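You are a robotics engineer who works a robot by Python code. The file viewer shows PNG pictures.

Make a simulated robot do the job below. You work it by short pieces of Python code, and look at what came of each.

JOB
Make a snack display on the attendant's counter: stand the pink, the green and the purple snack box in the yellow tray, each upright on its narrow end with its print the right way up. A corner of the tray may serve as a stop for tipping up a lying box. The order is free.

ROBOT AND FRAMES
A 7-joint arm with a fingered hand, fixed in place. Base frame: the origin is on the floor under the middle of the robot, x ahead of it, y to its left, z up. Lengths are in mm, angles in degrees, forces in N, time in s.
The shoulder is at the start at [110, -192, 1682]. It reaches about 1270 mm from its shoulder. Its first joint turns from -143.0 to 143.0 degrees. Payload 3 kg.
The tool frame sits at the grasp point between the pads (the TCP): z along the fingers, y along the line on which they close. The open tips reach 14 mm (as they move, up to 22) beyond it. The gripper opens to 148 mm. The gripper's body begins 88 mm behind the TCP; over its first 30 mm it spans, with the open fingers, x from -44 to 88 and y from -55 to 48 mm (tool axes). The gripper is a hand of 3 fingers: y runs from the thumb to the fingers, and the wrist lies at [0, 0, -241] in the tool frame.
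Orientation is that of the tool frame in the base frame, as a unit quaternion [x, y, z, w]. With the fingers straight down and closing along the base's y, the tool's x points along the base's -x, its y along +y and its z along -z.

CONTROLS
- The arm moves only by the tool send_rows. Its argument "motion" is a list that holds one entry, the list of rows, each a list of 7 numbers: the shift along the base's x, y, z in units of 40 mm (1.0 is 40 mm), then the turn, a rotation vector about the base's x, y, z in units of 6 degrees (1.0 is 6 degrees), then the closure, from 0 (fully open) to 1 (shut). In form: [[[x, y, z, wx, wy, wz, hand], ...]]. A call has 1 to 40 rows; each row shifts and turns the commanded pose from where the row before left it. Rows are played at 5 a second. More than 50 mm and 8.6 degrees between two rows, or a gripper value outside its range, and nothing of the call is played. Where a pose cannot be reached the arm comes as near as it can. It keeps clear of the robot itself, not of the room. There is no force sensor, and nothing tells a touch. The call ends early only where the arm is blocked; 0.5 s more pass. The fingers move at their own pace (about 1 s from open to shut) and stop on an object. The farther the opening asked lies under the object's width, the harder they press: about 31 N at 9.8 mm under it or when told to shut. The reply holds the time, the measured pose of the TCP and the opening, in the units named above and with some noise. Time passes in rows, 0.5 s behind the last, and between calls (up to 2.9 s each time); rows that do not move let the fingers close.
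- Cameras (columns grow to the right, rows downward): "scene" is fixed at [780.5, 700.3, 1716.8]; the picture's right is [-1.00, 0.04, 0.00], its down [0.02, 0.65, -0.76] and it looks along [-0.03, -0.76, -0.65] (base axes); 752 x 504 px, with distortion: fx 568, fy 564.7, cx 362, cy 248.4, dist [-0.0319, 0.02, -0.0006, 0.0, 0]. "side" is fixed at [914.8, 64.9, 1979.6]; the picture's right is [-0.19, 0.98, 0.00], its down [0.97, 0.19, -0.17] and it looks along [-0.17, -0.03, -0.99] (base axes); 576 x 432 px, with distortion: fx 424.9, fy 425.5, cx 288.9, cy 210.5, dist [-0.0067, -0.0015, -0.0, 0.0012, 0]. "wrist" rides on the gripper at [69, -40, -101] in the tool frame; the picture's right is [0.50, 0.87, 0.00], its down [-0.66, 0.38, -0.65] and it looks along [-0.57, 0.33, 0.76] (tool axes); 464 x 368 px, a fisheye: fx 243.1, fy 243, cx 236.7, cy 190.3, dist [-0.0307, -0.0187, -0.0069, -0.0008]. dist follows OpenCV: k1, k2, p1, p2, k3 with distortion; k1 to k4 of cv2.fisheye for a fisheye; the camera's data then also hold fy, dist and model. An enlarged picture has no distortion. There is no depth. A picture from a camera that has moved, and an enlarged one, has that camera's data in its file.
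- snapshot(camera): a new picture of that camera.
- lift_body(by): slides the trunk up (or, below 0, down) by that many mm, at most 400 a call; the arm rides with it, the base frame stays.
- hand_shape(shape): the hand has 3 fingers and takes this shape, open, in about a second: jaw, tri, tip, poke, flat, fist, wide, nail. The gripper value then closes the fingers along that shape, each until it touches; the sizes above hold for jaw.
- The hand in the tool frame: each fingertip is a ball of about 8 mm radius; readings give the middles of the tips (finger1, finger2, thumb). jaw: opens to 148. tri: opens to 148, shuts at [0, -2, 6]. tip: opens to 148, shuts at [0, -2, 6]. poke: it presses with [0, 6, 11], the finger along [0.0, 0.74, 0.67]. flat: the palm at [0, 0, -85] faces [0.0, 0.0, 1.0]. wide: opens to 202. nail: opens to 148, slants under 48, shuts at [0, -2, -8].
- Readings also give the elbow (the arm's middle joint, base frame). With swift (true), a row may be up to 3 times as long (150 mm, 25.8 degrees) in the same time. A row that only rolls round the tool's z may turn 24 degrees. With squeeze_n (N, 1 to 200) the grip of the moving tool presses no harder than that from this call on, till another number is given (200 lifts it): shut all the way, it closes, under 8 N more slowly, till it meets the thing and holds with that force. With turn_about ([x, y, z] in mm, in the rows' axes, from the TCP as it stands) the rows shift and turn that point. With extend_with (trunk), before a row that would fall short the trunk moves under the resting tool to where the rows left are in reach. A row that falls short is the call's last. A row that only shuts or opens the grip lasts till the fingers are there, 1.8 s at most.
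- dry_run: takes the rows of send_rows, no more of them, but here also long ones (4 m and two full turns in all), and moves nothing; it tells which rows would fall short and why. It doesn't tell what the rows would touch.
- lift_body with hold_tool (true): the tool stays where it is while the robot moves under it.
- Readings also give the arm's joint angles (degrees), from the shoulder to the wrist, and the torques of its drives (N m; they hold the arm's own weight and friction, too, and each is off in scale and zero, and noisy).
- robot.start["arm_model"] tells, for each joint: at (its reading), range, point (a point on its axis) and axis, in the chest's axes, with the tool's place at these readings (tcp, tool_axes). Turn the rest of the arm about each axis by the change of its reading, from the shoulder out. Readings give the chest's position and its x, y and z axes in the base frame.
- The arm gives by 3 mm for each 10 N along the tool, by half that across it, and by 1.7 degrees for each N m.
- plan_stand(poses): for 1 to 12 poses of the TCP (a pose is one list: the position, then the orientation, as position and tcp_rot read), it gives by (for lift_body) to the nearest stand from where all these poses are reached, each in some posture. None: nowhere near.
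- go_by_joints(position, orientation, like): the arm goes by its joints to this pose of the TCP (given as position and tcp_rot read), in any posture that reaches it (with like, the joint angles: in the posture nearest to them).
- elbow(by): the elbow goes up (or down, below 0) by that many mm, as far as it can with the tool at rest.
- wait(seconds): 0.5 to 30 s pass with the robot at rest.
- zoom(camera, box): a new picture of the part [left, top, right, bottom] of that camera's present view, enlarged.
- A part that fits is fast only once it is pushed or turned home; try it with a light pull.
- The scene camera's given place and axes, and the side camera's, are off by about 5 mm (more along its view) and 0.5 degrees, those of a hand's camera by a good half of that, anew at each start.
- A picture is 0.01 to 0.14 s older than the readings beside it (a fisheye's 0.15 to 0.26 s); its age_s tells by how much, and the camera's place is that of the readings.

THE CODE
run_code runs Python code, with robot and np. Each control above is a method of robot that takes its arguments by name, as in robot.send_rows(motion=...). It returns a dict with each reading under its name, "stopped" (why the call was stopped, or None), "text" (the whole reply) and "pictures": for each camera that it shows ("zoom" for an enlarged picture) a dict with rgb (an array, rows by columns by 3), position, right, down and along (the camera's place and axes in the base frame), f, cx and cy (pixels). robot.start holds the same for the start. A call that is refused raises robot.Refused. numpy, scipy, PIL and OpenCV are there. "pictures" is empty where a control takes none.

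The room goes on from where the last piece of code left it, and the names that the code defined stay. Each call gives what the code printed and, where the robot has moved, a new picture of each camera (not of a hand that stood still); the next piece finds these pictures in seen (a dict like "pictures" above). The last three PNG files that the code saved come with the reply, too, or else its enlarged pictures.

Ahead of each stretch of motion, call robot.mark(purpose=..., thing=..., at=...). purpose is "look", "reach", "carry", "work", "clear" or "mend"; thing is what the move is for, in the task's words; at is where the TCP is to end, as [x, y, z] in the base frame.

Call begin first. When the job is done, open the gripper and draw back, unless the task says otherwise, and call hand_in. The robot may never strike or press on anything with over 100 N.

Request:
begin()

```text
The code runs in /workdir/runs/start0.
time: 0.0
position: [616.9, 427.2, 1225.2]
tcp_rot: [0.001, 1.0, 0.001, 0.0]
finger_gap: 147.8
shape: jaw
fingertips: [[70.7, 41.1, 6.2], [-71.6, 40.8, 5.7], [-0.9, -82.2, 5.7]]
joint angles: [-19.4, 31.2, -20.3, 1.7, 3.2, -33.2, -29.4]
joint torques: [-0.38, 23.76, 1.15, 6.86, -0.52, -0.17, 0.21]
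elbow: [507.1, 194.5, 1531.0]
trunk travel left (down, up): [-800.0, 90.0]
chest position: [-22.5, 0.0, 1599.9]
chest axes: [[0.9999, -0.0004, 0.0137], [0.0004, 1.0, -0.0003], [-0.0137, 0.0003, 0.9999]]
at 0 s; pictures: scene, wrist, side
```

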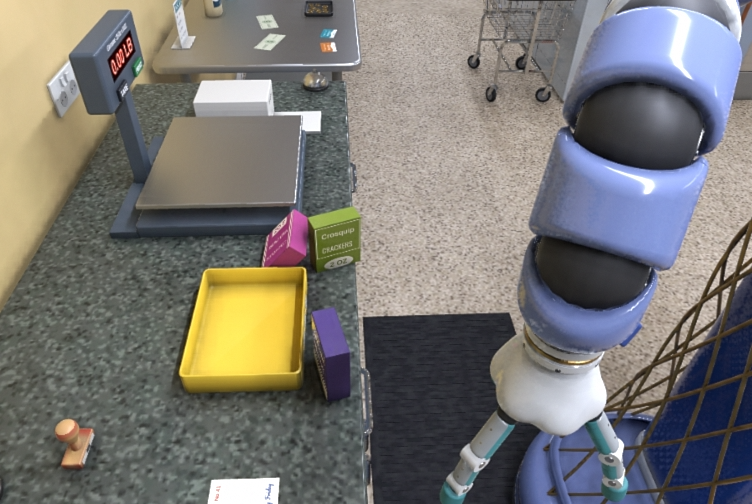

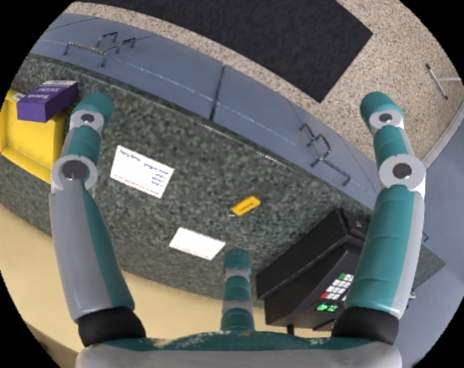

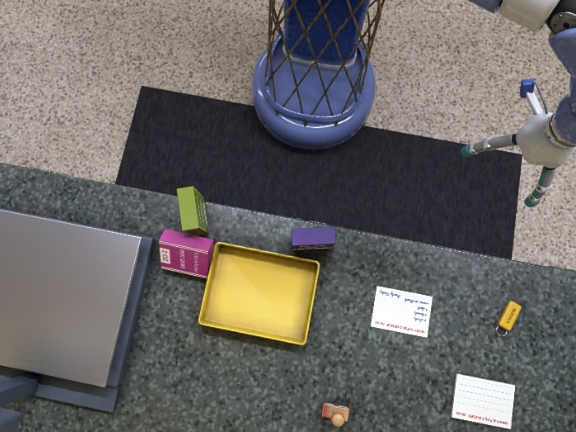

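```python
import numpy as np, cv2
from PIL import Image
print(robot.start.keys())
print(robot.start['arm_model'])
for k,v in robot.start['pictures'].items():
    print(k,{a:b for a,b in v.items() if a!='rgb'})
Z={}
Z['sc1']=robot.zoom(camera='scene',box=[250,190,375,290])['pictures']['zoom']
Z['sc2']=robot.zoom(camera='scene',box=[270,295,395,410])['pictures']['zoom']
Z['sd1']=robot.zoom(camera='side',box=[145,180,245,290])['pictures']['zoom']
for k in Z:
    print(k,Z[k]['rgb'].shape,{a:b for a,b in Z[k].items() if a!='rgb'})
    Image.fromarray(Z[k]['rgb']).save(k+'.png')
```

```text
dict_keys(['stopped', 'text', 'time', 'position', 'tcp_rot', 'finger_gap', 'shape', 'fingertips', 'joint angles', 'joint torques', 'elbow', 'trunk travel left (down, up)', 'chest position', 'chest axes', 'pictures', 'arm_model'])
{'at': [-19.4, 31.22, -20.34, 1.67, 3.16, -33.24, -29.39], 'range': [[-141.0, 141.0], [-24.0, 37.0], [-36.0, 36.0], [-17.0, 37.0], [-164.0, 164.0], [-39.0, 39.0], [-172.0, 172.0]], 'point': [[132.9, -192.6, 80.9], [235.7, -155.4, -110.4], [371.8, -78.2, -102.4], [529.3, 196.7, -75.3], [568.2, 265.0, -62.7], [656.0, 424.8, -151.7], [654.3, 424.9, -211.6]], 'axis': [[-0.0137, 0.0003, -0.9999], [0.9964, -2.8297, -0.0145], [0.093, 0.043, -1.9974], [3.464, -1.9967, 0.1183], [0.4891, 0.8579, 0.1574], [2.6112, -1.4751, -0.0748], [-0.0273, 0.0024, -0.9996]], 'slides': [False, False, False, False, False, False, False], 'tcp': [649.4, 425.4, -392.3], 'tool_axes': [[-0.9996, 0.001, 0.0273], [0.0011, 1.0, 0.0024], [-0.0273, 0.0024, -0.9996]]}
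scene {'position': array([ 780.5,  700.3, 1716.8]), 'right': array([-0.9993,  0.0382,  0.    ]), 'down': array([ 0.0249,  0.6509, -0.7587]), 'along': array([-0.0289, -0.7582, -0.6514]), 'f': 568.0, 'cx': 362.0, 'cy': 248.4, 'fy': 564.7, 'dist': array([-0.0319,  0.02  , -0.0006,  0.    ,  0.    ]), 'model': 'radial', 'age_s': 0.052}
wrist {'position': array([ 547.7,  386.6, 1326.4]), 'right': array([-4.994e-01,  8.664e-01,  4.000e-04]), 'down': array([0.6558, 0.3776, 0.6537]), 'along': array([ 0.5662,  0.3266, -0.7567]), 'f': 243.1, 'cx': 236.7, 'cy': 190.3, 'fy': 243.0, 'dist': array([-0.0307, -0.0187, -0.0069, -0.0008]), 'model': 'fisheye', 'age_s': 0.199}
side {'position': array([ 914.8,   64.9, 1979.6]), 'right': array([-0.1881,  0.9822,  0.    ]), 'down': array([ 0.9676,  0.1853, -0.1718]), 'along': array([-0.1687, -0.0323, -0.9851]), 'f': 424.9, 'cx': 288.9, 'cy': 210.5, 'fy': 425.5, 'dist': array([-0.0067, -0.0015, -0.    ,  0.0012,  0.    ]), 'model': 'radial', 'age_s': 0.078}
sc1 (503, 752, 3) {'position': array([ 780.5,  700.3, 1716.8]), 'right': array([-0.9993,  0.0382,  0.    ]), 'down': array([ 0.0249,  0.6509, -0.7587]), 'along': array([-0.0289, -0.7582, -0.6514]), 'f': 2839.7, 'cx': 623.9, 'cy': 293.8, 'age_s': 0.052}
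sc2 (503, 752, 3) {'position': array([ 780.5,  700.3, 1716.8]), 'right': array([-0.9993,  0.0382,  0.    ]), 'down': array([ 0.0249,  0.6509, -0.7587]), 'along': array([-0.0289, -0.7582, -0.6514]), 'f': 2458.9, 'cx': 504.0, 'cy': -203.0, 'age_s': 0.052}
sd1 (435, 576, 3) {'position': array([ 914.8,   64.9, 1979.6]), 'right': array([-0.1881,  0.9822,  0.    ]), 'down': array([ 0.9676,  0.1853, -0.1718]), 'along': array([-0.1687, -0.0323, -0.9851]), 'f': 1680.3, 'cx': 659.9, 'cy': 120.7, 'age_s': 0.078}
at 0 s; pictures: sc1.png, sc2.png, sd1.png
```

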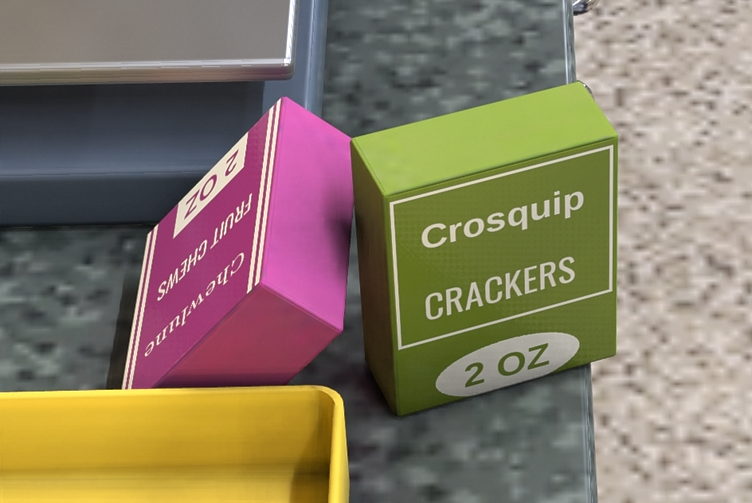

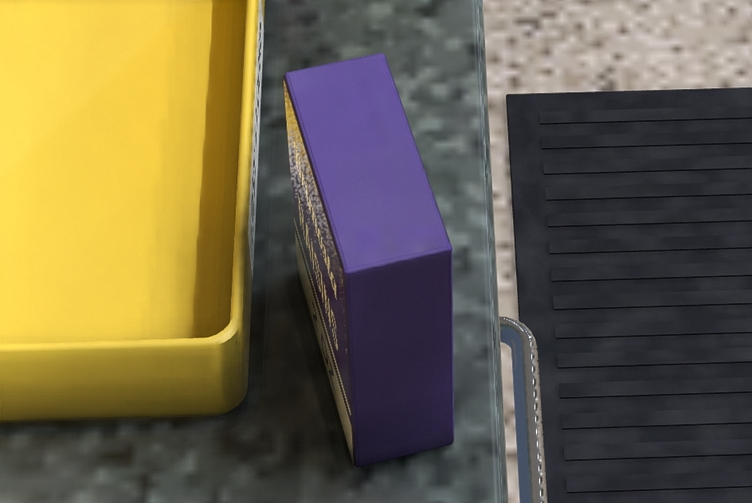

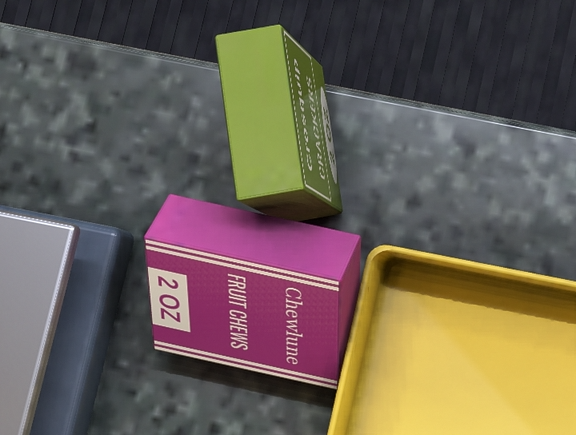

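```python
Z['sd2']=robot.zoom(camera='side',box=[270,205,366,277])['pictures']['zoom']
Z['sd3']=robot.zoom(camera='side',box=[170,220,350,355])['pictures']['zoom']
Z['wr1']=robot.zoom(camera='wrist',box=[0,55,100,135])['pictures']['zoom']
for k in ['sd2','sd3','wr1']:
    print(k,Z[k]['rgb'].shape,{a:b for a,b in Z[k].items() if a!='rgb'})
    Image.fromarray(Z[k]['rgb']).save(k+'.png')
```

```text
sd2 (435, 576, 3) {'position': array([ 914.8,   64.9, 1979.6]), 'right': array([-0.1881,  0.9822,  0.    ]), 'down': array([ 0.9676,  0.1853, -0.1718]), 'along': array([-0.1687, -0.0323, -0.9851]), 'f': 2549.0, 'cx': 113.3, 'cy': 34.8, 'age_s': 0.078}
sd3 (435, 576, 3) {'position': array([ 914.8,   64.9, 1979.6]), 'right': array([-0.1881,  0.9822,  0.    ]), 'down': array([ 0.9676,  0.1853, -0.1718]), 'along': array([-0.1687, -0.0323, -0.9851]), 'f': 1357.4, 'cx': 380.7, 'cy': -28.6, 'age_s': 0.078}
wr1 (464, 464, 3) {'position': array([ 547.7,  386.6, 1326.4]), 'right': array([-4.994e-01,  8.664e-01,  4.000e-04]), 'down': array([0.6558, 0.3776, 0.6537]), 'along': array([ 0.5662,  0.3266, -0.7567]), 'f': 246.9, 'cx': 529.3, 'cy': 529.3, 'age_s': 0.199}
at 0 s; pictures: sd2.png, sd3.png, wr1.png
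```

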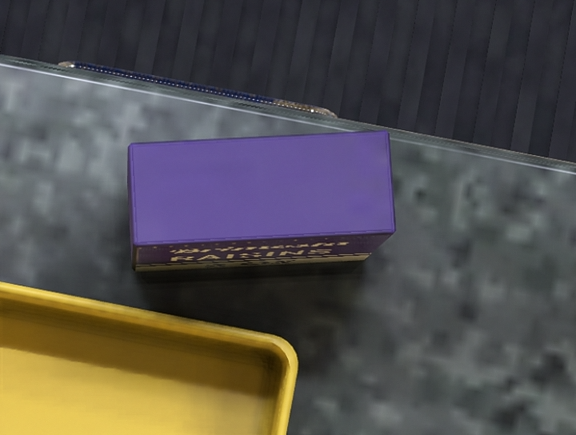

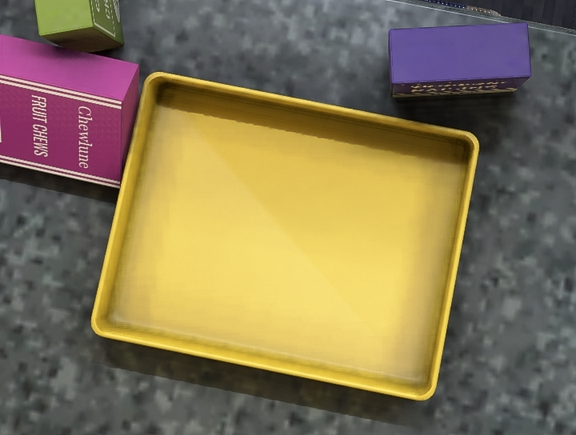

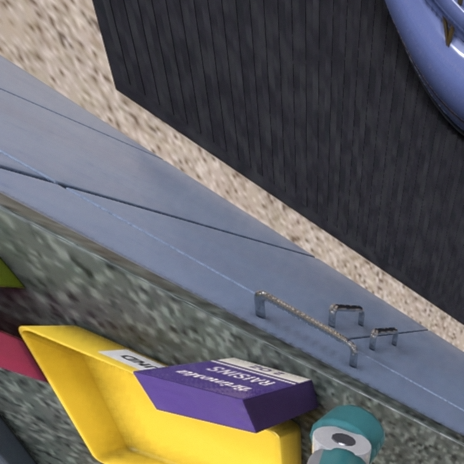

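```python
from scipy.spatial.transform import Rotation as Rot
from scipy.optimize import least_squares
np.set_printoptions(precision=1,suppress=True,linewidth=150)
def ray(c,u,v):
    x=(u-c['cx'])/c['f']; y=(v-c['cy'])/c.get('fy',c['f'])
    if 'dist' in c:
        K=np.array([[c['f'],0,c['cx']],[0,c['fy'],c['cy']],[0,0,1.]])
        p=np.array([[[u,v]]],float)
        if c['model']=='fisheye': x,y=cv2.fisheye.undistortPoints(p,K,np.array(c['dist'],float))[0,0]
        else: x,y=cv2.undistortPoints(p,K,np.array(c['dist'],float))[0,0]
    d=np.array(c['along'])+x*np.array(c['right'])+y*np.array(c['down'])
    return np.array(c['position'],float),d/np.linalg.norm(d)
def proj(c,P):
    P=np.atleast_2d(np.array(P,float))-c['position']
    q=np.stack([P@c['right'],P@c['down'],P@c['along']],1)
    if 'dist' in c:
        K=np.array([[c['f'],0,c['cx']],[0,c['fy'],c['cy']],[0,0,1.]])
        if c['model']=='fisheye':
            return cv2.fisheye.projectPoints(q[None],np.zeros(3),np.zeros(3),K,np.array(c['dist'],float))[0][0]
        return cv2.projectPoints(q,np.zeros(3),np.zeros(3),K,np.array(c['dist'],float))[0][:,0]
    return np.stack([c['cx']+c['f']*q[:,0]/q[:,2],c['cy']+c['f']*q[:,1]/q[:,2]],1)
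def tri(*obs):
    A=np.zeros((3,3));b=np.zeros(3);rs=[]
    for c,u,v in obs:
        o,d=ray(c,u,v);M=np.eye(3)-np.outer(d,d);A+=M;b+=M@o;rs.append((o,M))
    p=np.linalg.solve(A,b)
    return p,[round(float(np.linalg.norm(M@(p-o))),1) for o,M in rs]
def onz(c,u,v,z):
    o,d=ray(c,u,v);return o+d*(z-o[2])/d[2]
sc1,sc2,sd1,sd2,sd3=[Z[k] for k in ['sc1','sc2','sd1','sd2','sd3']]
print('green')
for a,b in [((351,139),(237,200)),((583,83),(216,36)),((618,137),(281,25)),((386,197),(304,190)),((398,416),(341,214))]:
    print(tri((sc1,*a),(sd1,*b)))
print('pink')
for a,b in [((283,97),(145,238)),((261,284),(342,268)),((343,330),(361,236)),((352,138),(170,195)),((149,233),(155,350))]:
    print(tri((sc1,*a),(sd1,*b)))
print('purple')
for a,b in [((285,73),(134,245)),((385,54),(129,144)),((452,250),(388,131)),((345,273),(395,232)),((356,466),(366,260))]:
    print(tri((sc2,*a),(sd2,*b)))
Z['sc3']=robot.zoom(camera='scene',box=[160,255,370,400])['pictures']['zoom']
Image.fromarray(Z['sc3']['rgb']).save('sc3.png')
```

```text
green
(array([ 848.5, -191.1, 1036.2]), [5.6, 5.6])
(array([ 757.3, -225.2, 1035.8]), [4.6, 4.6])
(array([ 744.1, -190.2, 1035. ]), [5.0, 5.0])
(array([ 834.8, -155.8, 1034.6]), [4.7, 4.7])
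(array([ 835.6, -156.2,  919.2]), [5.3, 5.3])
pink
(array([ 878.8, -242.2, 1019.6]), [6.0, 6.0])
(array([ 877.7, -127.2, 1017.8]), [9.5, 9.5])
(array([ 852.1, -126.2,  993.3]), [5.5, 5.5])
(array([ 851.1, -240.2,  999.4]), [6.6, 6.6])
(array([ 941.1, -242.5,  948.9]), [6.1, 6.1])
purple
(array([ 834. ,   57.3, 1030.4]), [5.2, 5.2])
(array([ 796.6,   48.2, 1029.7]), [4.8, 4.8])
(array([ 773.2,  142.9, 1028.3]), [4.7, 4.7])
(array([ 810.6,  152. , 1028.8]), [5.0, 5.0])
(array([811.2, 152.6, 913.3]), [5.0, 5.0])
at 0 s; pictures: sc3.png
```

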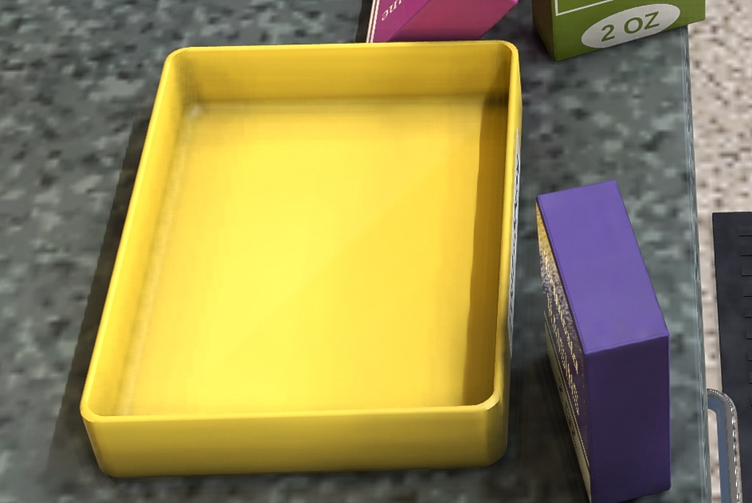

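```python
Z['sc4']=robot.zoom(camera='scene',box=[420,330,680,504])['pictures']['zoom']
Z['sd4']=robot.zoom(camera='side',box=[440,70,576,220])['pictures']['zoom']
S0=robot.start
def toolpts(r,pts):
    R=Rot.from_quat(r['tcp_rot']);return np.array(r['position'])+R.apply(np.array(pts,float))
tips0=toolpts(S0,S0['fingertips'])
print(tips0)
for k in ['sc4','sd4']:
    im=Z[k]['rgb'].copy()
    pp=proj(Z[k],np.vstack([tips0,toolpts(S0,[[69,-40,-101],[0,0,-85],[0,0,-241]])]))
    print(k,pp)
    im=cv2.resize(im,None,fx=2,fy=2,interpolation=cv2.INTER_CUBIC)
    for p in pp: cv2.drawMarker(im,(int(round(2*p[0]+.5)),int(round(2*p[1]+.5))),(255,0,0),cv2.MARKER_CROSS,14,1)
    Image.fromarray(im).save(k+'.png')
```

```text
[[ 546.3  468.5 1219.1]
 [ 688.6  467.9 1219.6]
 [ 617.6  345.  1219.3]]
sc4 [[ 552.3  467.2]
 [ 104.   481.6]
 [ 239.4  149. ]
 [ 548.9   47. ]
 [ 354.3  193.7]
 [ 493.4 -198.2]]
sd4 [[432.9 174.5]
 [412.1 385.9]
 [230.6 243.9]
 [397.4  83.3]
 [441.  220.3]
 [645.3 106.7]]
at 0 s; pictures: sc4.png, sd4.png
```

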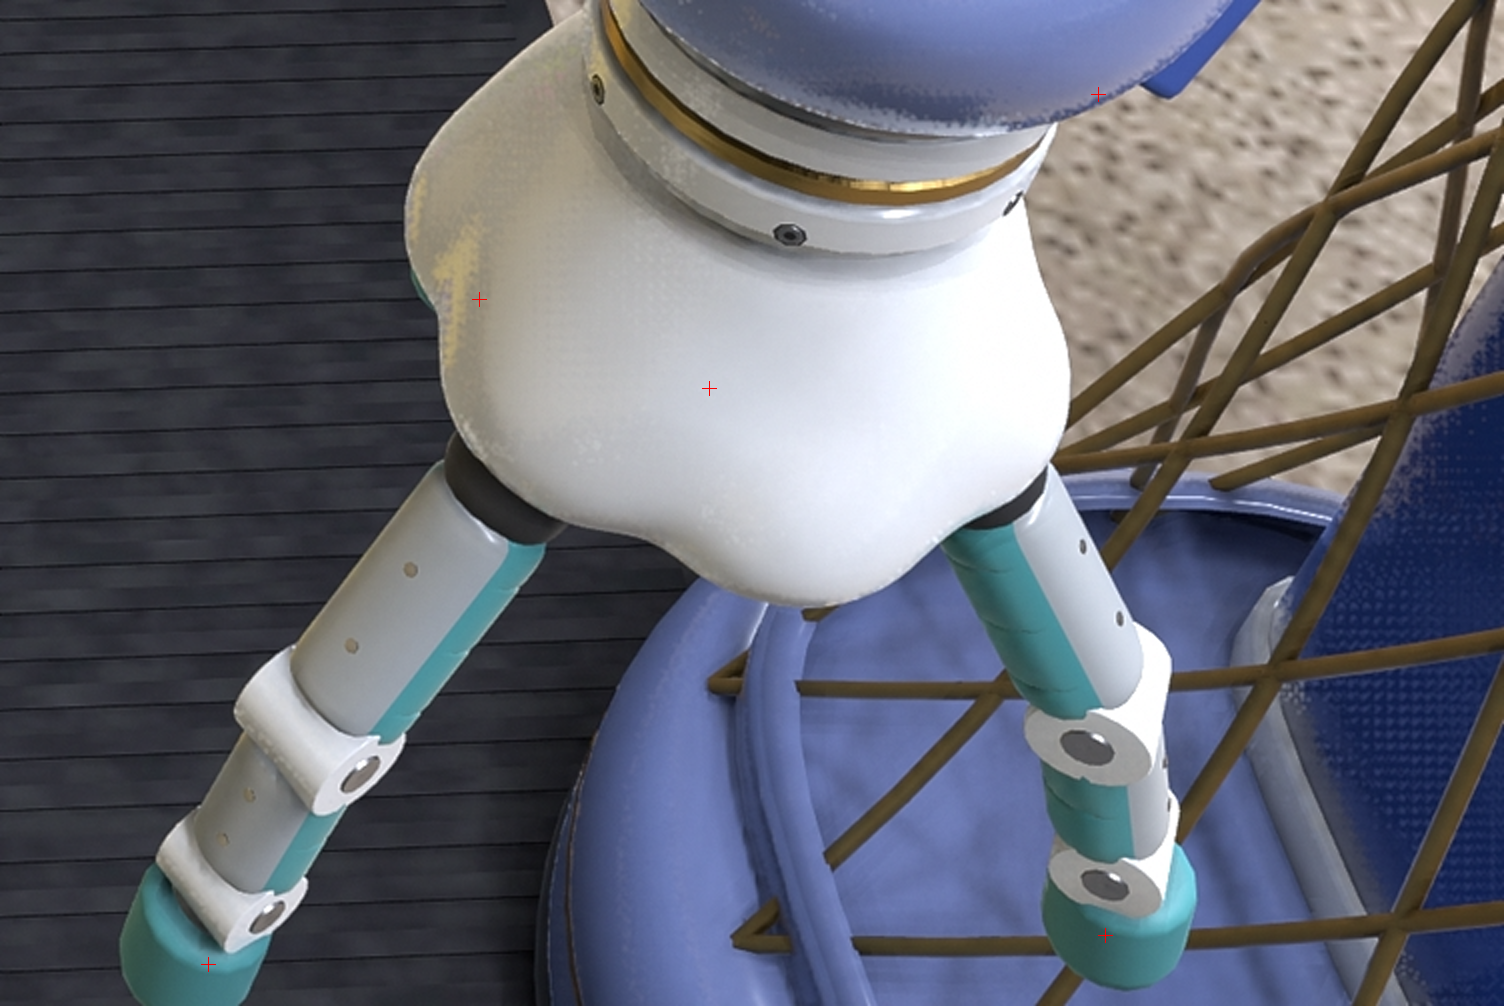

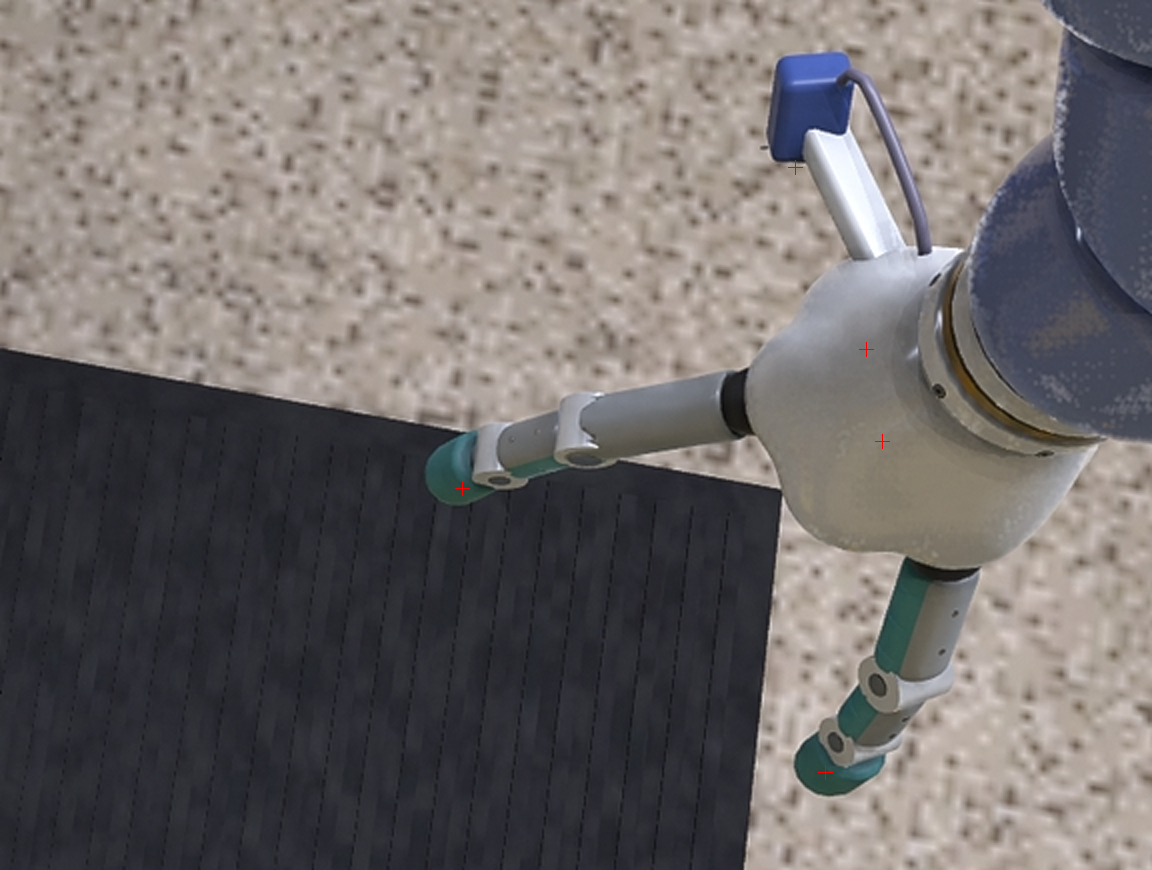

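```python
Z['wr2']=robot.zoom(camera='wrist',box=[100,135,240,275])['pictures']['zoom']
Z['sd5']=robot.zoom(camera='side',box=[355,275,555,430])['pictures']['zoom']
Z['sc5']=robot.zoom(camera='scene',box=[180,430,380,504])['pictures']['zoom']
for k in ['wr2','sd5','sc5']:
    print(k,Z[k]['rgb'].shape,{a:b for a,b in Z[k].items() if a in('f','cx','cy')})
    Image.fromarray(cv2.resize(Z[k]['rgb'],None,fx=2,fy=2,interpolation=cv2.INTER_CUBIC)).save(k+'.png')
```

```text
wr2 (464, 464, 3) {'f': 669.6, 'cx': 454.2, 'cy': 179.7}
sd5 (435, 576, 3) {'f': 1188.2, 'cx': -177.5, 'cy': -180.2}
sc5 (503, 752, 3) {'f': 2118.1, 'cx': 684.3, 'cy': -484.7}
at 0 s; pictures: wr2.png, sd5.png, sc5.png
```

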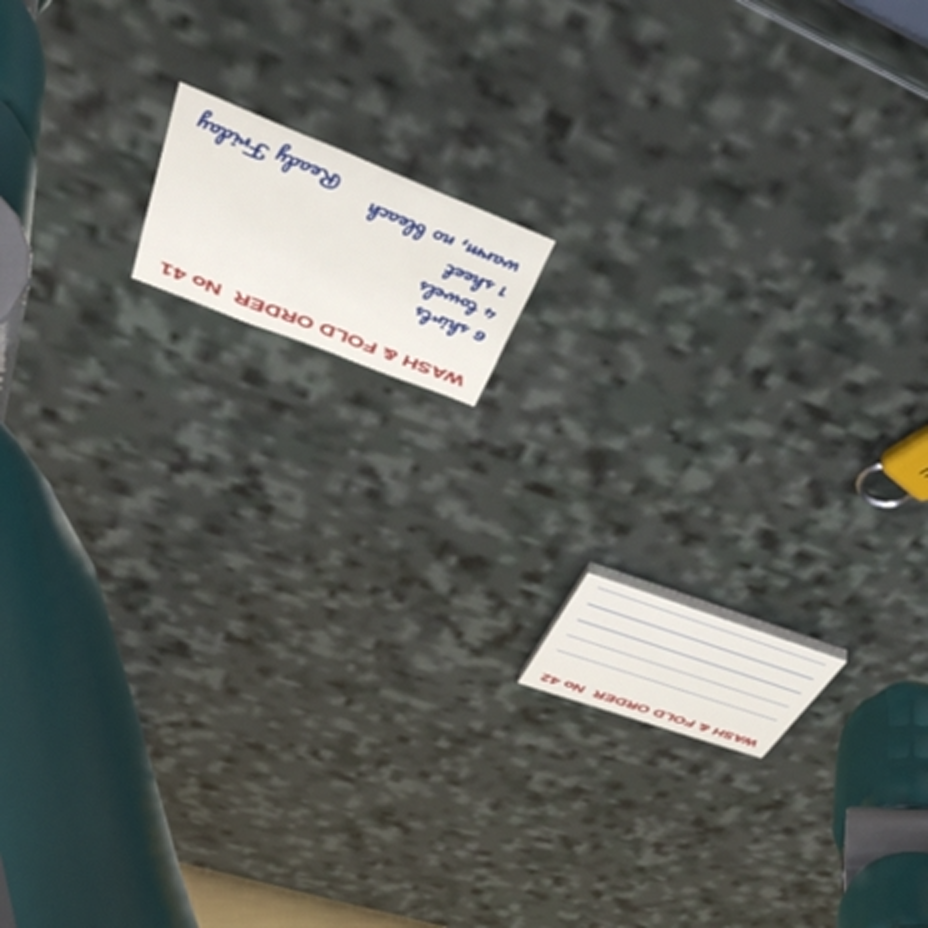

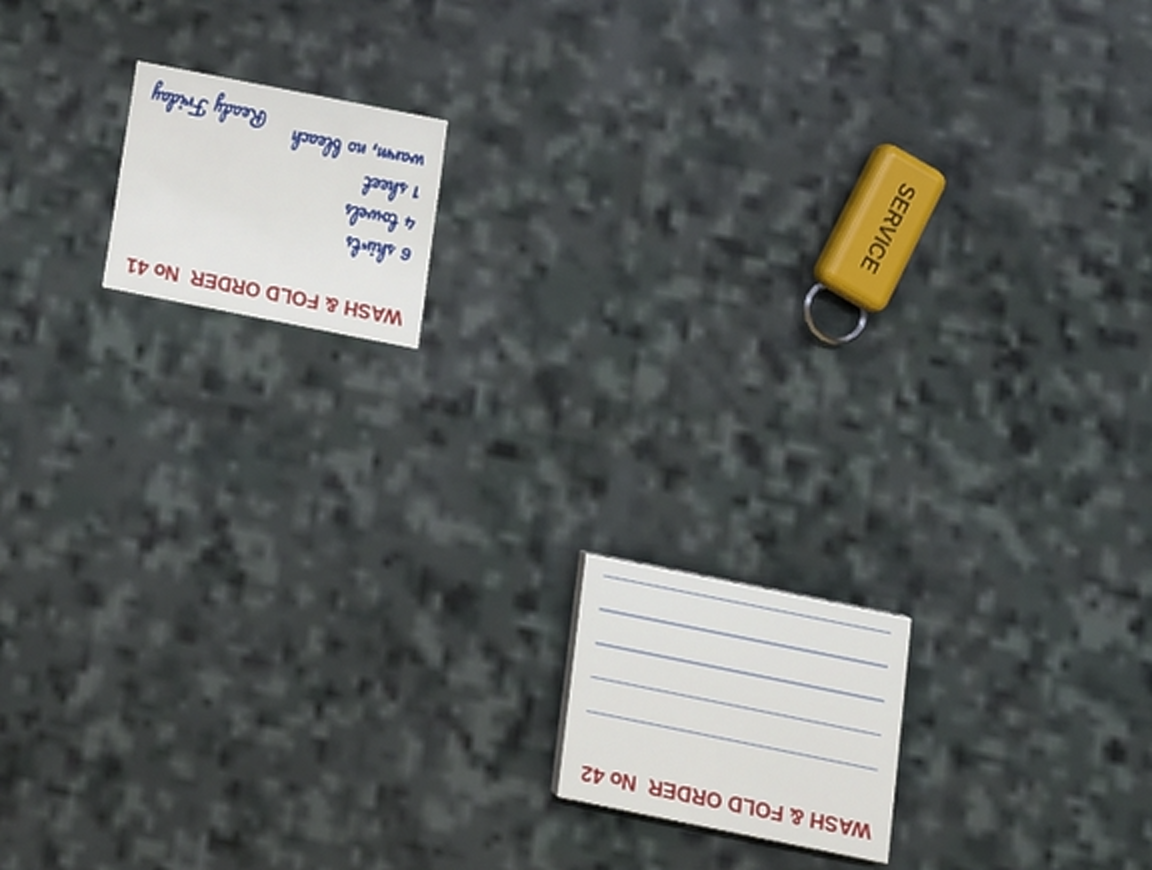

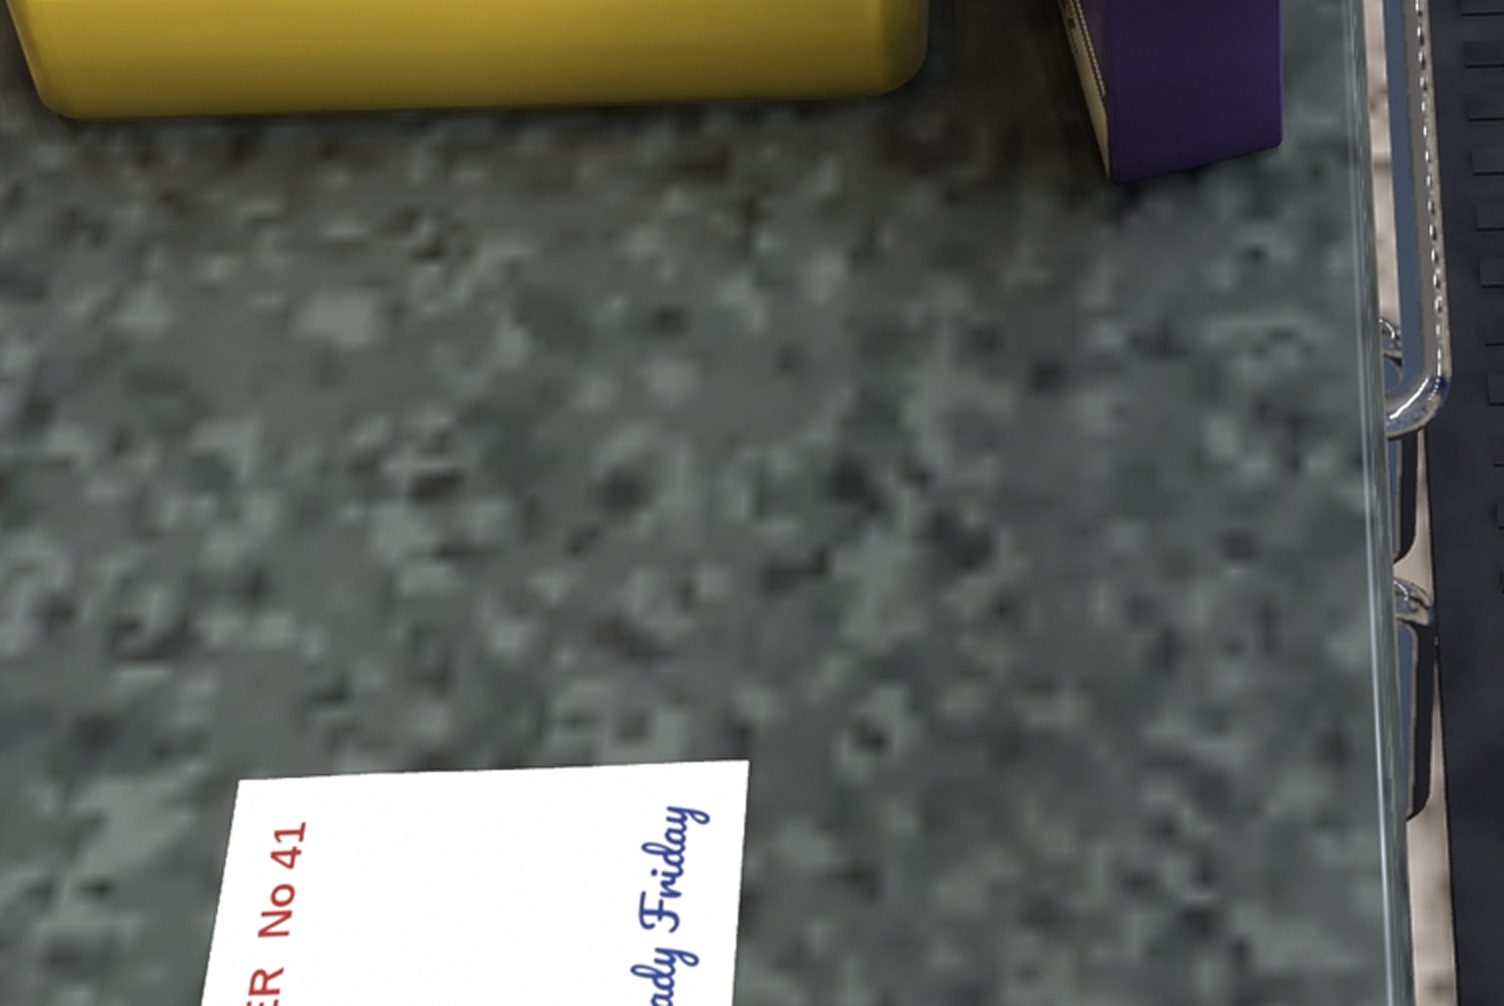

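```python
import copy
def h2(u,v): return ((u-.5)/2,(v-.5)/2)
wr1,wr2,sd4,sd5,sc3,sc4,sc5=[Z[k] for k in ['wr1','wr2','sd4','sd5','sc3','sc4','sc5']]
scF,sdF,wrF=[S0['pictures'][k] for k in ['scene','side','wrist']]
def camtype(c):
    p=np.array(c['position'])
    if np.linalg.norm(p-scF['position'])<1: return 'sc'
    if np.linalg.norm(p-sdF['position'])<1: return 'sd'
    return 'wr'
def corr(c,P):
    d=P[camtype(c)]
    A=np.stack([c['right'],c['down'],c['along']],1)
    o=dict(c); o['position']=np.array(c['position'])+A@d[:3]
    B=A@Rot.from_rotvec(np.radians(d[3:])).as_matrix()
    o['right'],o['down'],o['along']=B.T
    return o
def Rz(a): return Rot.from_euler('z',a,degrees=True)
def upbox(P,name,sw,st,top):
    x,y,a=P[name];W,T,H=P['dim']
    return np.array([x,y,P['h'][0]])+Rz(a).apply([sw*W/2,st*T/2,top*H])
def pinkframe(P):
    x,y,a,t=P['pink'];t=np.radians(t)
    w=Rz(a).apply([-np.cos(t),0,np.sin(t)]);tt=Rz(a).apply([0,1,0]);n=np.cross(tt,w)
    return np.array([x,y,P['h'][0]]),w,tt,n   # origin: top end of the pivot edge
def pinkpt(P,iw,it,inn):
    o,w,t,n=pinkframe(P);W,T,H=P['dim'];return o+w*W*iw-t*H*it+n*T*inn
def rect(P,name,sx,sy,dz=0):
    x,y,a,l,w=P[name][:5];return np.array([x,y,P['h'][0]+dz])+Rz(a).apply([sx*l/2,sy*w/2,0])
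OB=[]
def ob(f,c,uv,s=1.2): OB.append((f,c,np.array(uv,float),s))
for (sw,st,tp),a,b in [((1,-1,1),(351,139),(237,200)),((-1,-1,1),(583,83),(216,36)),((-1,1,1),(618,137),(281,25)),((1,1,1),(386,197),(304,190)),((1,1,0),(398,416),(341,214)),((-1,1,0),(616,355),None),((1,-1,0),None,(301,221))]:
    f=lambda P,sw=sw,st=st,tp=tp:upbox(P,'green',sw,st,tp)
    if a: ob(f,sc1,a,1.5)
    if b: ob(f,sd1,b,1.5)
# purple: w axis along ~ +y ; t axis ~ -x
for (sw,st,tp),a,b,c in [((-1,-1,1),(285,73),(134,245),(157,408)),((-1,1,1),(385,54),(129,144),(134,370)),((1,1,1),(452,250),(388,131),(244,399)),((1,-1,1),(345,273),(395,232),(256,433)),((1,-1,0),(356,466),(366,260),None),((1,1,0),(453,443),None,(311,380)),((-1,-1,0),None,(136,271),None)]:
    f=lambda P,sw=sw,st=st,tp=tp:upbox(P,'purple',sw,st,tp)
    if a: ob(f,sc2,a,1.5)
    if b: ob(f,sd2,b,1.5)
    if c: ob(f,wr1,c,2)
for idx,a,b in [((1,1,1),(283,97),(145,238)),((1,0,1),(261,284),(338,280)),((1,0,0),(343,330),(361,236)),((1,1,0),None,(170,195)),((0,1,1),(149,233),(155,350))]:
    f=lambda P,idx=idx:pinkpt(P,*idx)
    if a: ob(f,sc1,a,1.5)
    if b: ob(f,sd1,b,2)
for (sx,sy),a,b,c in [((-1,-1),(180,82),(137,61),(749,760)),((-1,1),(555,241),(448,121),None),((1,1),(475,406),(417,348),None),((1,-1),(132,277),(103,287),(239,780))]:
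    f=lambda P,sx=sx,sy=sy:rect(P,'card',sx,sy,0.5)
    ob(f,wr2,h2(*a),.6);ob(f,sd5,h2(*b),.6)
    if c: ob(f,sc5,h2(*c),.8)
for (sx,sy),a,b in [((-1,-1),(588,572),(587,552)),((-1,1),(847,660),(911,617)),((1,1),(762,758),(887,863)),((1,-1),(518,682),(559,797))]:
    f=lambda P,sx=sx,sy=sy:rect(P,'pad',sx,sy,P['pad'][5])
    ob(f,wr2,h2(*a),.7);ob(f,sd5,h2(*b),.7)
ob(lambda P:tips0[0],sc4,h2(1118,925),5);ob(lambda P:tips0[1],sc4,h2(195,960),6)
ob(lambda P:tips0[2],sd4,h2(457,474),2.5);ob(lambda P:tips0[1],sd4,h2(828,765),2.5)
ob(lambda P:np.r_[P['m1'],6],scF,(509,313),1);ob(lambda P:np.r_[P['m1'],6],sdF,(142,87),1)
ob(lambda P:np.r_[P['m2'],6],wrF,(372,34),1);ob(lambda P:np.r_[P['m2'],6],sdF,(521,153),1)
P0=dict(sc=np.zeros(6),sd=np.zeros(6),wr=np.zeros(6),h=[915.],dim=[97.,38,115],green=[796,-190,20.],purple=[803,100,104.],pink=[912,-127,0,49.],card=[940,350,0,100,140.],pad=[1120,600,0,100,140,8.],m1=[180,-700.],m2=[100,1000.])
EXTRA=[]
def fit(P0,verbose=True):
    keys=list(P0);sz=[len(P0[k]) for k in keys]
    def un(x):
        P={};i=0
        for k,s in zip(keys,sz):P[k]=x[i:i+s];i+=s
        return P
    def res(x):
        P=un(x);r=[];cc={}
        for f,c,uv,s in OB:
            if id(c) not in cc: cc[id(c)]=corr(c,P)
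            r+=list((proj(cc[id(c)],f(P))[0]-uv)/s)
        for k,sp,sa in [('sc',3.5,.35),('sd',3.5,.35),('wr',2,.2)]:
            r+=list(P[k][:3]/np.array([sp,sp,sp*1.8]))+list(P[k][3:]/sa)
        for e in EXTRA: r+=list(np.atleast_1d(e(P)))
        return np.array(r)
    s=least_squares(res,np.concatenate([np.array(P0[k],float) for k in keys]),loss='soft_l1',f_scale=2)
    P=un(s.x);sd=un(np.sqrt(np.diag(np.linalg.pinv(s.jac.T@s.jac))))
    if verbose:
        for k in keys: print(k,np.round(P[k],2).tolist(),'+-',sd[k])
        r=s.fun[:2*len(OB)].reshape(-1,2);print('rms',np.sqrt((r**2).mean()),[(i,np.round(x,1).tolist()) for i,x in enumerate(r) if np.abs(x).max()>2.2])
    return P
P=fit(P0)
```

```text
sc [-1.17, 1.41, 9.52, -0.35, 0.44, -0.12] +- [1.8 1.8 2.7 0.1 0.2 0.1]
sd [2.47, 1.1, -2.03, -0.2, -0.22, -0.02] +- [2.6 2.2 4.1 0.1 0.1 0.2]
wr [-0.66, 0.8, 1.99, 0.14, 0.07, 0.06] +- [1.4 1.5 1.5 0.1 0.1 0.1]
h [900.43] +- [2.4]
dim [98.09, 38.6, 117.65] +- [0.6 0.3 0.7]
green [793.76, -196.82, 20.54] +- [2.2 3.3 0.4]
purple [802.27, 99.43, 103.65] +- [1.6 1.9 0.3]
pink [914.6, -134.13, -1.47, 49.4] +- [2.5 3.2 0.3 0.5]
card [931.12, 350.95, 0.12, 99.79, 139.43] +- [1.8 1.4 0.2 0.6 0.8]
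pad [1100.34, 570.61, 0.15, 100.06, 138.97, 8.08] +- [2.5 1.9 0.2 0.7 0.8 1.1]
m1 [109.26, -840.45] +- [5.9 6.2]
m2 [104.8, 1041.15] +- [6.2 5.5]
rms 1.183772723080965 [(11, [-11.7, 0.9])]
at 0 s; pictures: none, as the robot has not moved
```

```python
del OB[11]
P=fit(P)
C={k:corr(v,P) for k,v in Z.items()}
# tray rim outer edge lines
def plane(c,a,b):
    o,d1=ray(c,*a);_,d2=ray(c,*b);n=np.cross(d1,d2);n/=np.linalg.norm(n);return n,n@o
for nm,a,b in [('corner -x-y',(514,44),(153,75)),('-x+y',(497,404),(477,136)),('+x+y',(87,414),(430,398)),('+x-y',(175,51),(94,332))]:
    print(nm,tri((C['sc3'],*a),(C['sd3'],*b)))
print('counter edge',[onz(C['sd1'],*p,900) for p in [(0,24),(575,131)]],[onz(C['sd2'],*p,900) for p in [(0,57),(575,162)]])
print('scale base corner',onz(C['sd1'],130,233,925),tri((C['sc1'],293,68),(C['sd1'],78,226)))
def boxcorners(P,name):
    if name=='pink': return np.array([pinkpt(P,i,j,k) for i in (0,1) for j in (0,1) for k in (0,1)])
    return np.array([upbox(P,name,i,j,k) for i in (-1,1) for j in (-1,1) for k in (0,1)])
EDG=[(a,b) for a in range(8) for b in range(a+1,8) if bin(a^b).count('1')==1]
def overlay(c,boxes,fn,pts=None,sc=2):
    im=cv2.resize(c['rgb'],None,fx=sc,fy=sc,interpolation=cv2.INTER_CUBIC)
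    for B in boxes:
        for a,b in EDG:
            pp=proj(c,np.linspace(B[a],B[b],8))*sc+(sc-1)/2
            cv2.polylines(im,[np.round(pp*16).astype(np.int32)],False,(0,255,255),1,cv2.LINE_AA,4)
    if pts is not None:
        for p in proj(c,pts)*sc+(sc-1)/2: cv2.drawMarker(im,(int(round(p[0])),int(round(p[1]))),(255,0,0),cv2.MARKER_CROSS,14,1)
    Image.fromarray(im).save(fn)
for n in ['green','pink','purple']: print(n);print(boxcorners(P,n))
overlay(C['sc1'],[boxcorners(P,n) for n in ['green','pink']],'o1.png')
overlay(C['sd1'],[boxcorners(P,n) for n in ['green','pink']],'o2.png')
```

```text
sc [-0.99, 1.56, 9.54, -0.34, 0.43, -0.12] +- [1.8 1.8 2.7 0.1 0.2 0.1]
sd [1.58, 1.42, -1.69, -0.18, -0.16, -0.02] +- [2.6 2.2 4.  0.1 0.1 0.2]
wr [-0.6, 0.88, 1.89, 0.14, 0.08, 0.06] +- [1.4 1.5 1.5 0.1 0.1 0.1]
h [900.63] +- [2.4]
dim [98.09, 38.7, 117.48] +- [0.6 0.3 0.7]
green [793.81, -196.77, 20.42] +- [2.2 3.3 0.4]
purple [802.21, 99.56, 103.65] +- [1.6 1.9 0.3]
pink [914.5, -133.86, -1.5, 49.41] +- [2.5 3.1 0.3 0.5]
card [931.0, 351.09, 0.12, 99.77, 139.41] +- [1.8 1.4 0.2 0.6 0.8]
pad [1100.21, 570.7, 0.14, 100.03, 138.99, 8.1] +- [2.4 1.9 0.2 0.7 0.8 1.1]
m1 [109.3, -839.77] +- [5.8 6.2]
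m2 [104.03, 1042.57] +- [6.3 5.5]
rms 0.5655425648349968 []
corner -x-y (array([ 854.3, -124.3,  950.3]), [0.4, 0.4])
-x+y (array([853.5, 126. , 950.1]), [0.0, 0.0])
+x+y (array([1046.5,  125.7,  951.6]), [0.7, 0.7])
+x-y (array([1047.3, -126.3,  949.3]), [1.0, 1.0])
counter edge [array([ 753.5, -410.9,  900. ]), array([752.1, -24.1, 900. ])] [array([753.7, -17. , 900. ]), array([752. , 232.8, 900. ])]
scale base corner [ 872.8 -284.9  925. ] (array([ 877. , -298.4,  979.4]), [0.2, 0.2])
green
[[ 754.6 -232.   900.6]
 [ 754.6 -232.  1018.1]
 [ 741.1 -195.7  900.6]
 [ 741.1 -195.7 1018.1]
 [ 846.5 -197.8  900.6]
 [ 846.5 -197.8 1018.1]
 [ 833.  -161.5  900.6]
 [ 833.  -161.5 1018.1]]
pink
[[ 914.5 -133.9  900.6]
 [ 943.9 -134.6  925.8]
 [ 911.4 -251.3  900.6]
 [ 940.8 -252.1  925.8]
 [ 850.7 -132.2  975.1]
 [ 880.1 -133.  1000.3]
 [ 847.6 -249.6  975.1]
 [ 877.  -250.4 1000.3]]
purple
[[ 832.6   56.5  900.6]
 [ 832.6   56.5 1018.1]
 [ 795.    47.3  900.6]
 [ 795.    47.3 1018.1]
 [ 809.4  151.8  900.6]
 [ 809.4  151.8 1018.1]
 [ 771.8  142.6  900.6]
 [ 771.8  142.6 1018.1]]
at 0 s; pictures: o1.png, o2.png
```

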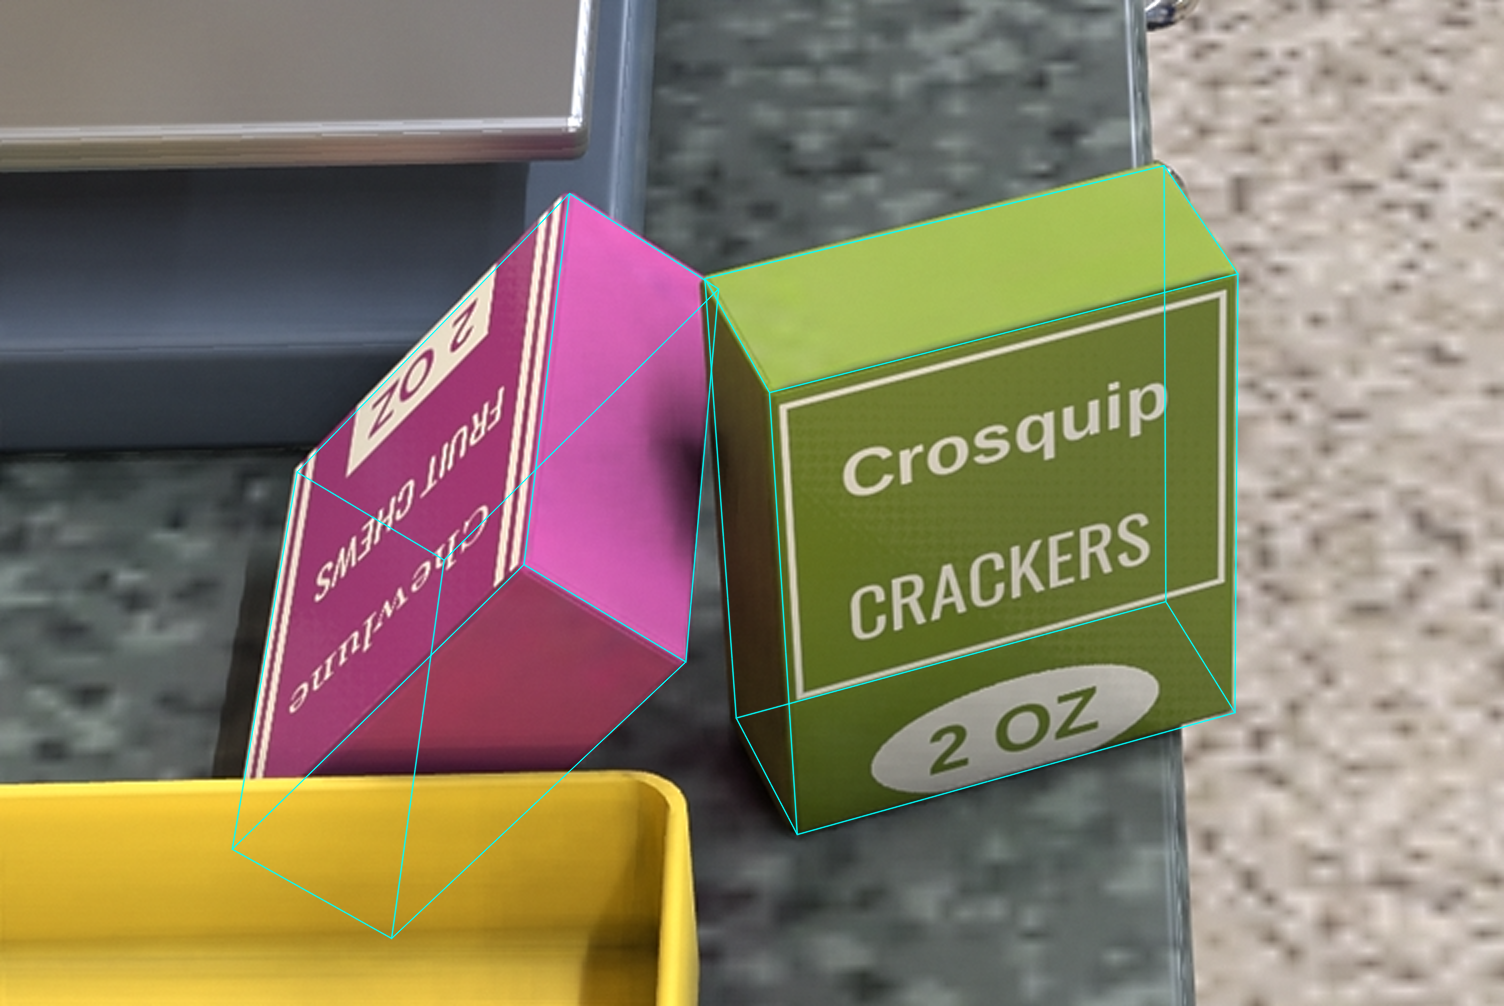

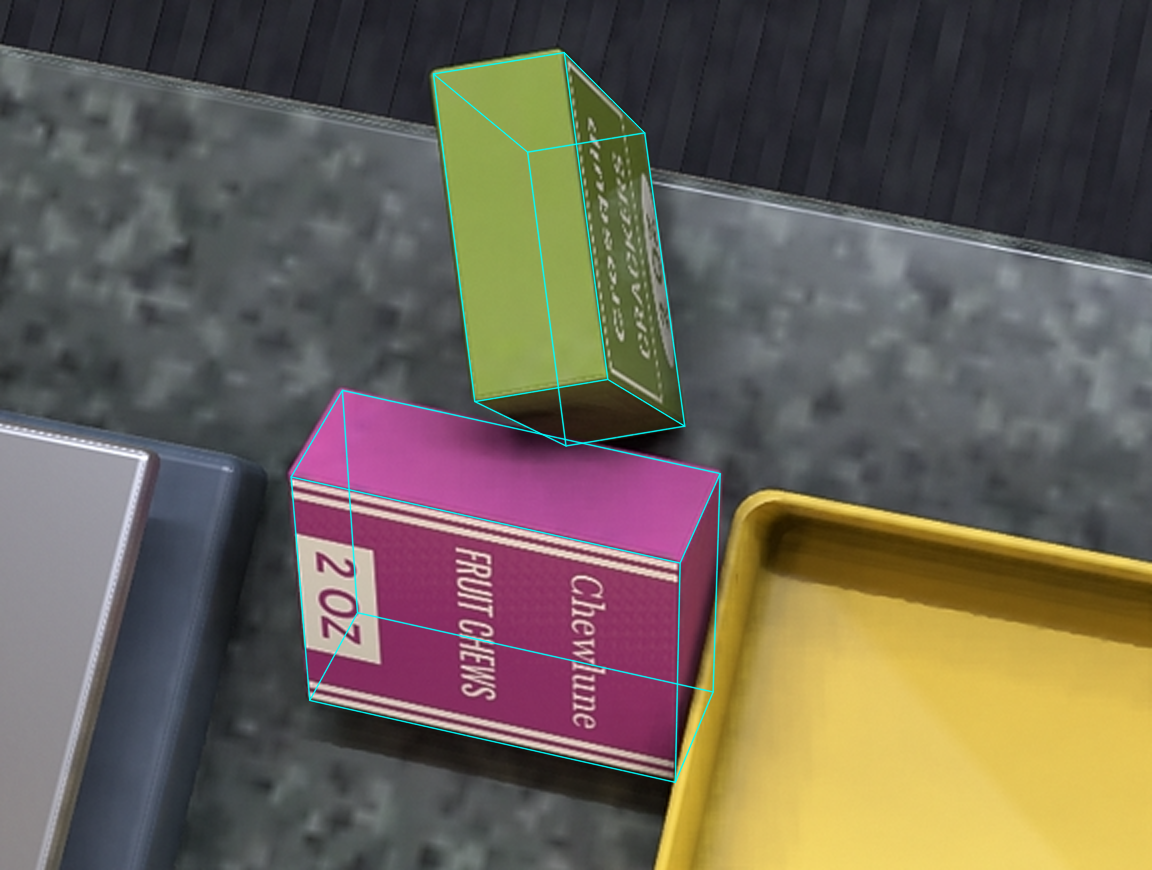

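```python
def frame(y,z):
    z=np.array(z,float);z/=np.linalg.norm(z);y=np.array(y,float);y-=z*(y@z);y/=np.linalg.norm(y)
    return Rot.from_matrix(np.stack([np.cross(y,z),y,z],1))
def down(yaw): return frame([np.cos(np.radians(yaw)),np.sin(np.radians(yaw)),0],[0,0,-1])
def pose(p,R): return [float(v) for v in p]+[float(v) for v in R.as_quat()]
o,w,t,n=pinkframe(P)
a45=-(w+t)/np.sqrt(2)
Rpk=frame(n,a45); ppk=pinkpt(P,1,0,.5)+9*n+a45*38
print(ppk,Rpk.as_matrix().T)
cands={'purple grasp':pose([811,102,994],down(13.65)),'back+':pose([1004,60,998],down(0)),'back-':pose([1004,-60,998],down(0)),
 'pink grasp':pose(ppk,Rpk),'pink place':pose([909,-22,995],frame([1,0,0],[0,1,-1])),'green grasp':pose([797,-205,994],down(-69.6)),
 'back+hi':pose([1004,60,1070],down(0)),'back-hi':pose([1004,-60,1070],down(0))}
for k,v in cands.items(): print(k,robot.plan_stand(poses=[v])['text'])
print(robot.plan_stand(poses=list(cands.values()))['text'])
```

```text
[ 889.  -160.1  973.2] [[ 0.5  0.7 -0.5]
 [ 0.8 -0.   0.7]
 [ 0.4 -0.7 -0.5]]
purple grasp by: -200.0
back+ by: None
back- by: None
pink grasp by: -200.0
pink place by: -400.0
green grasp by: 0.0
back+hi by: None
back-hi by: None
by: None
at 0 s; pictures: scene, wrist, side
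```

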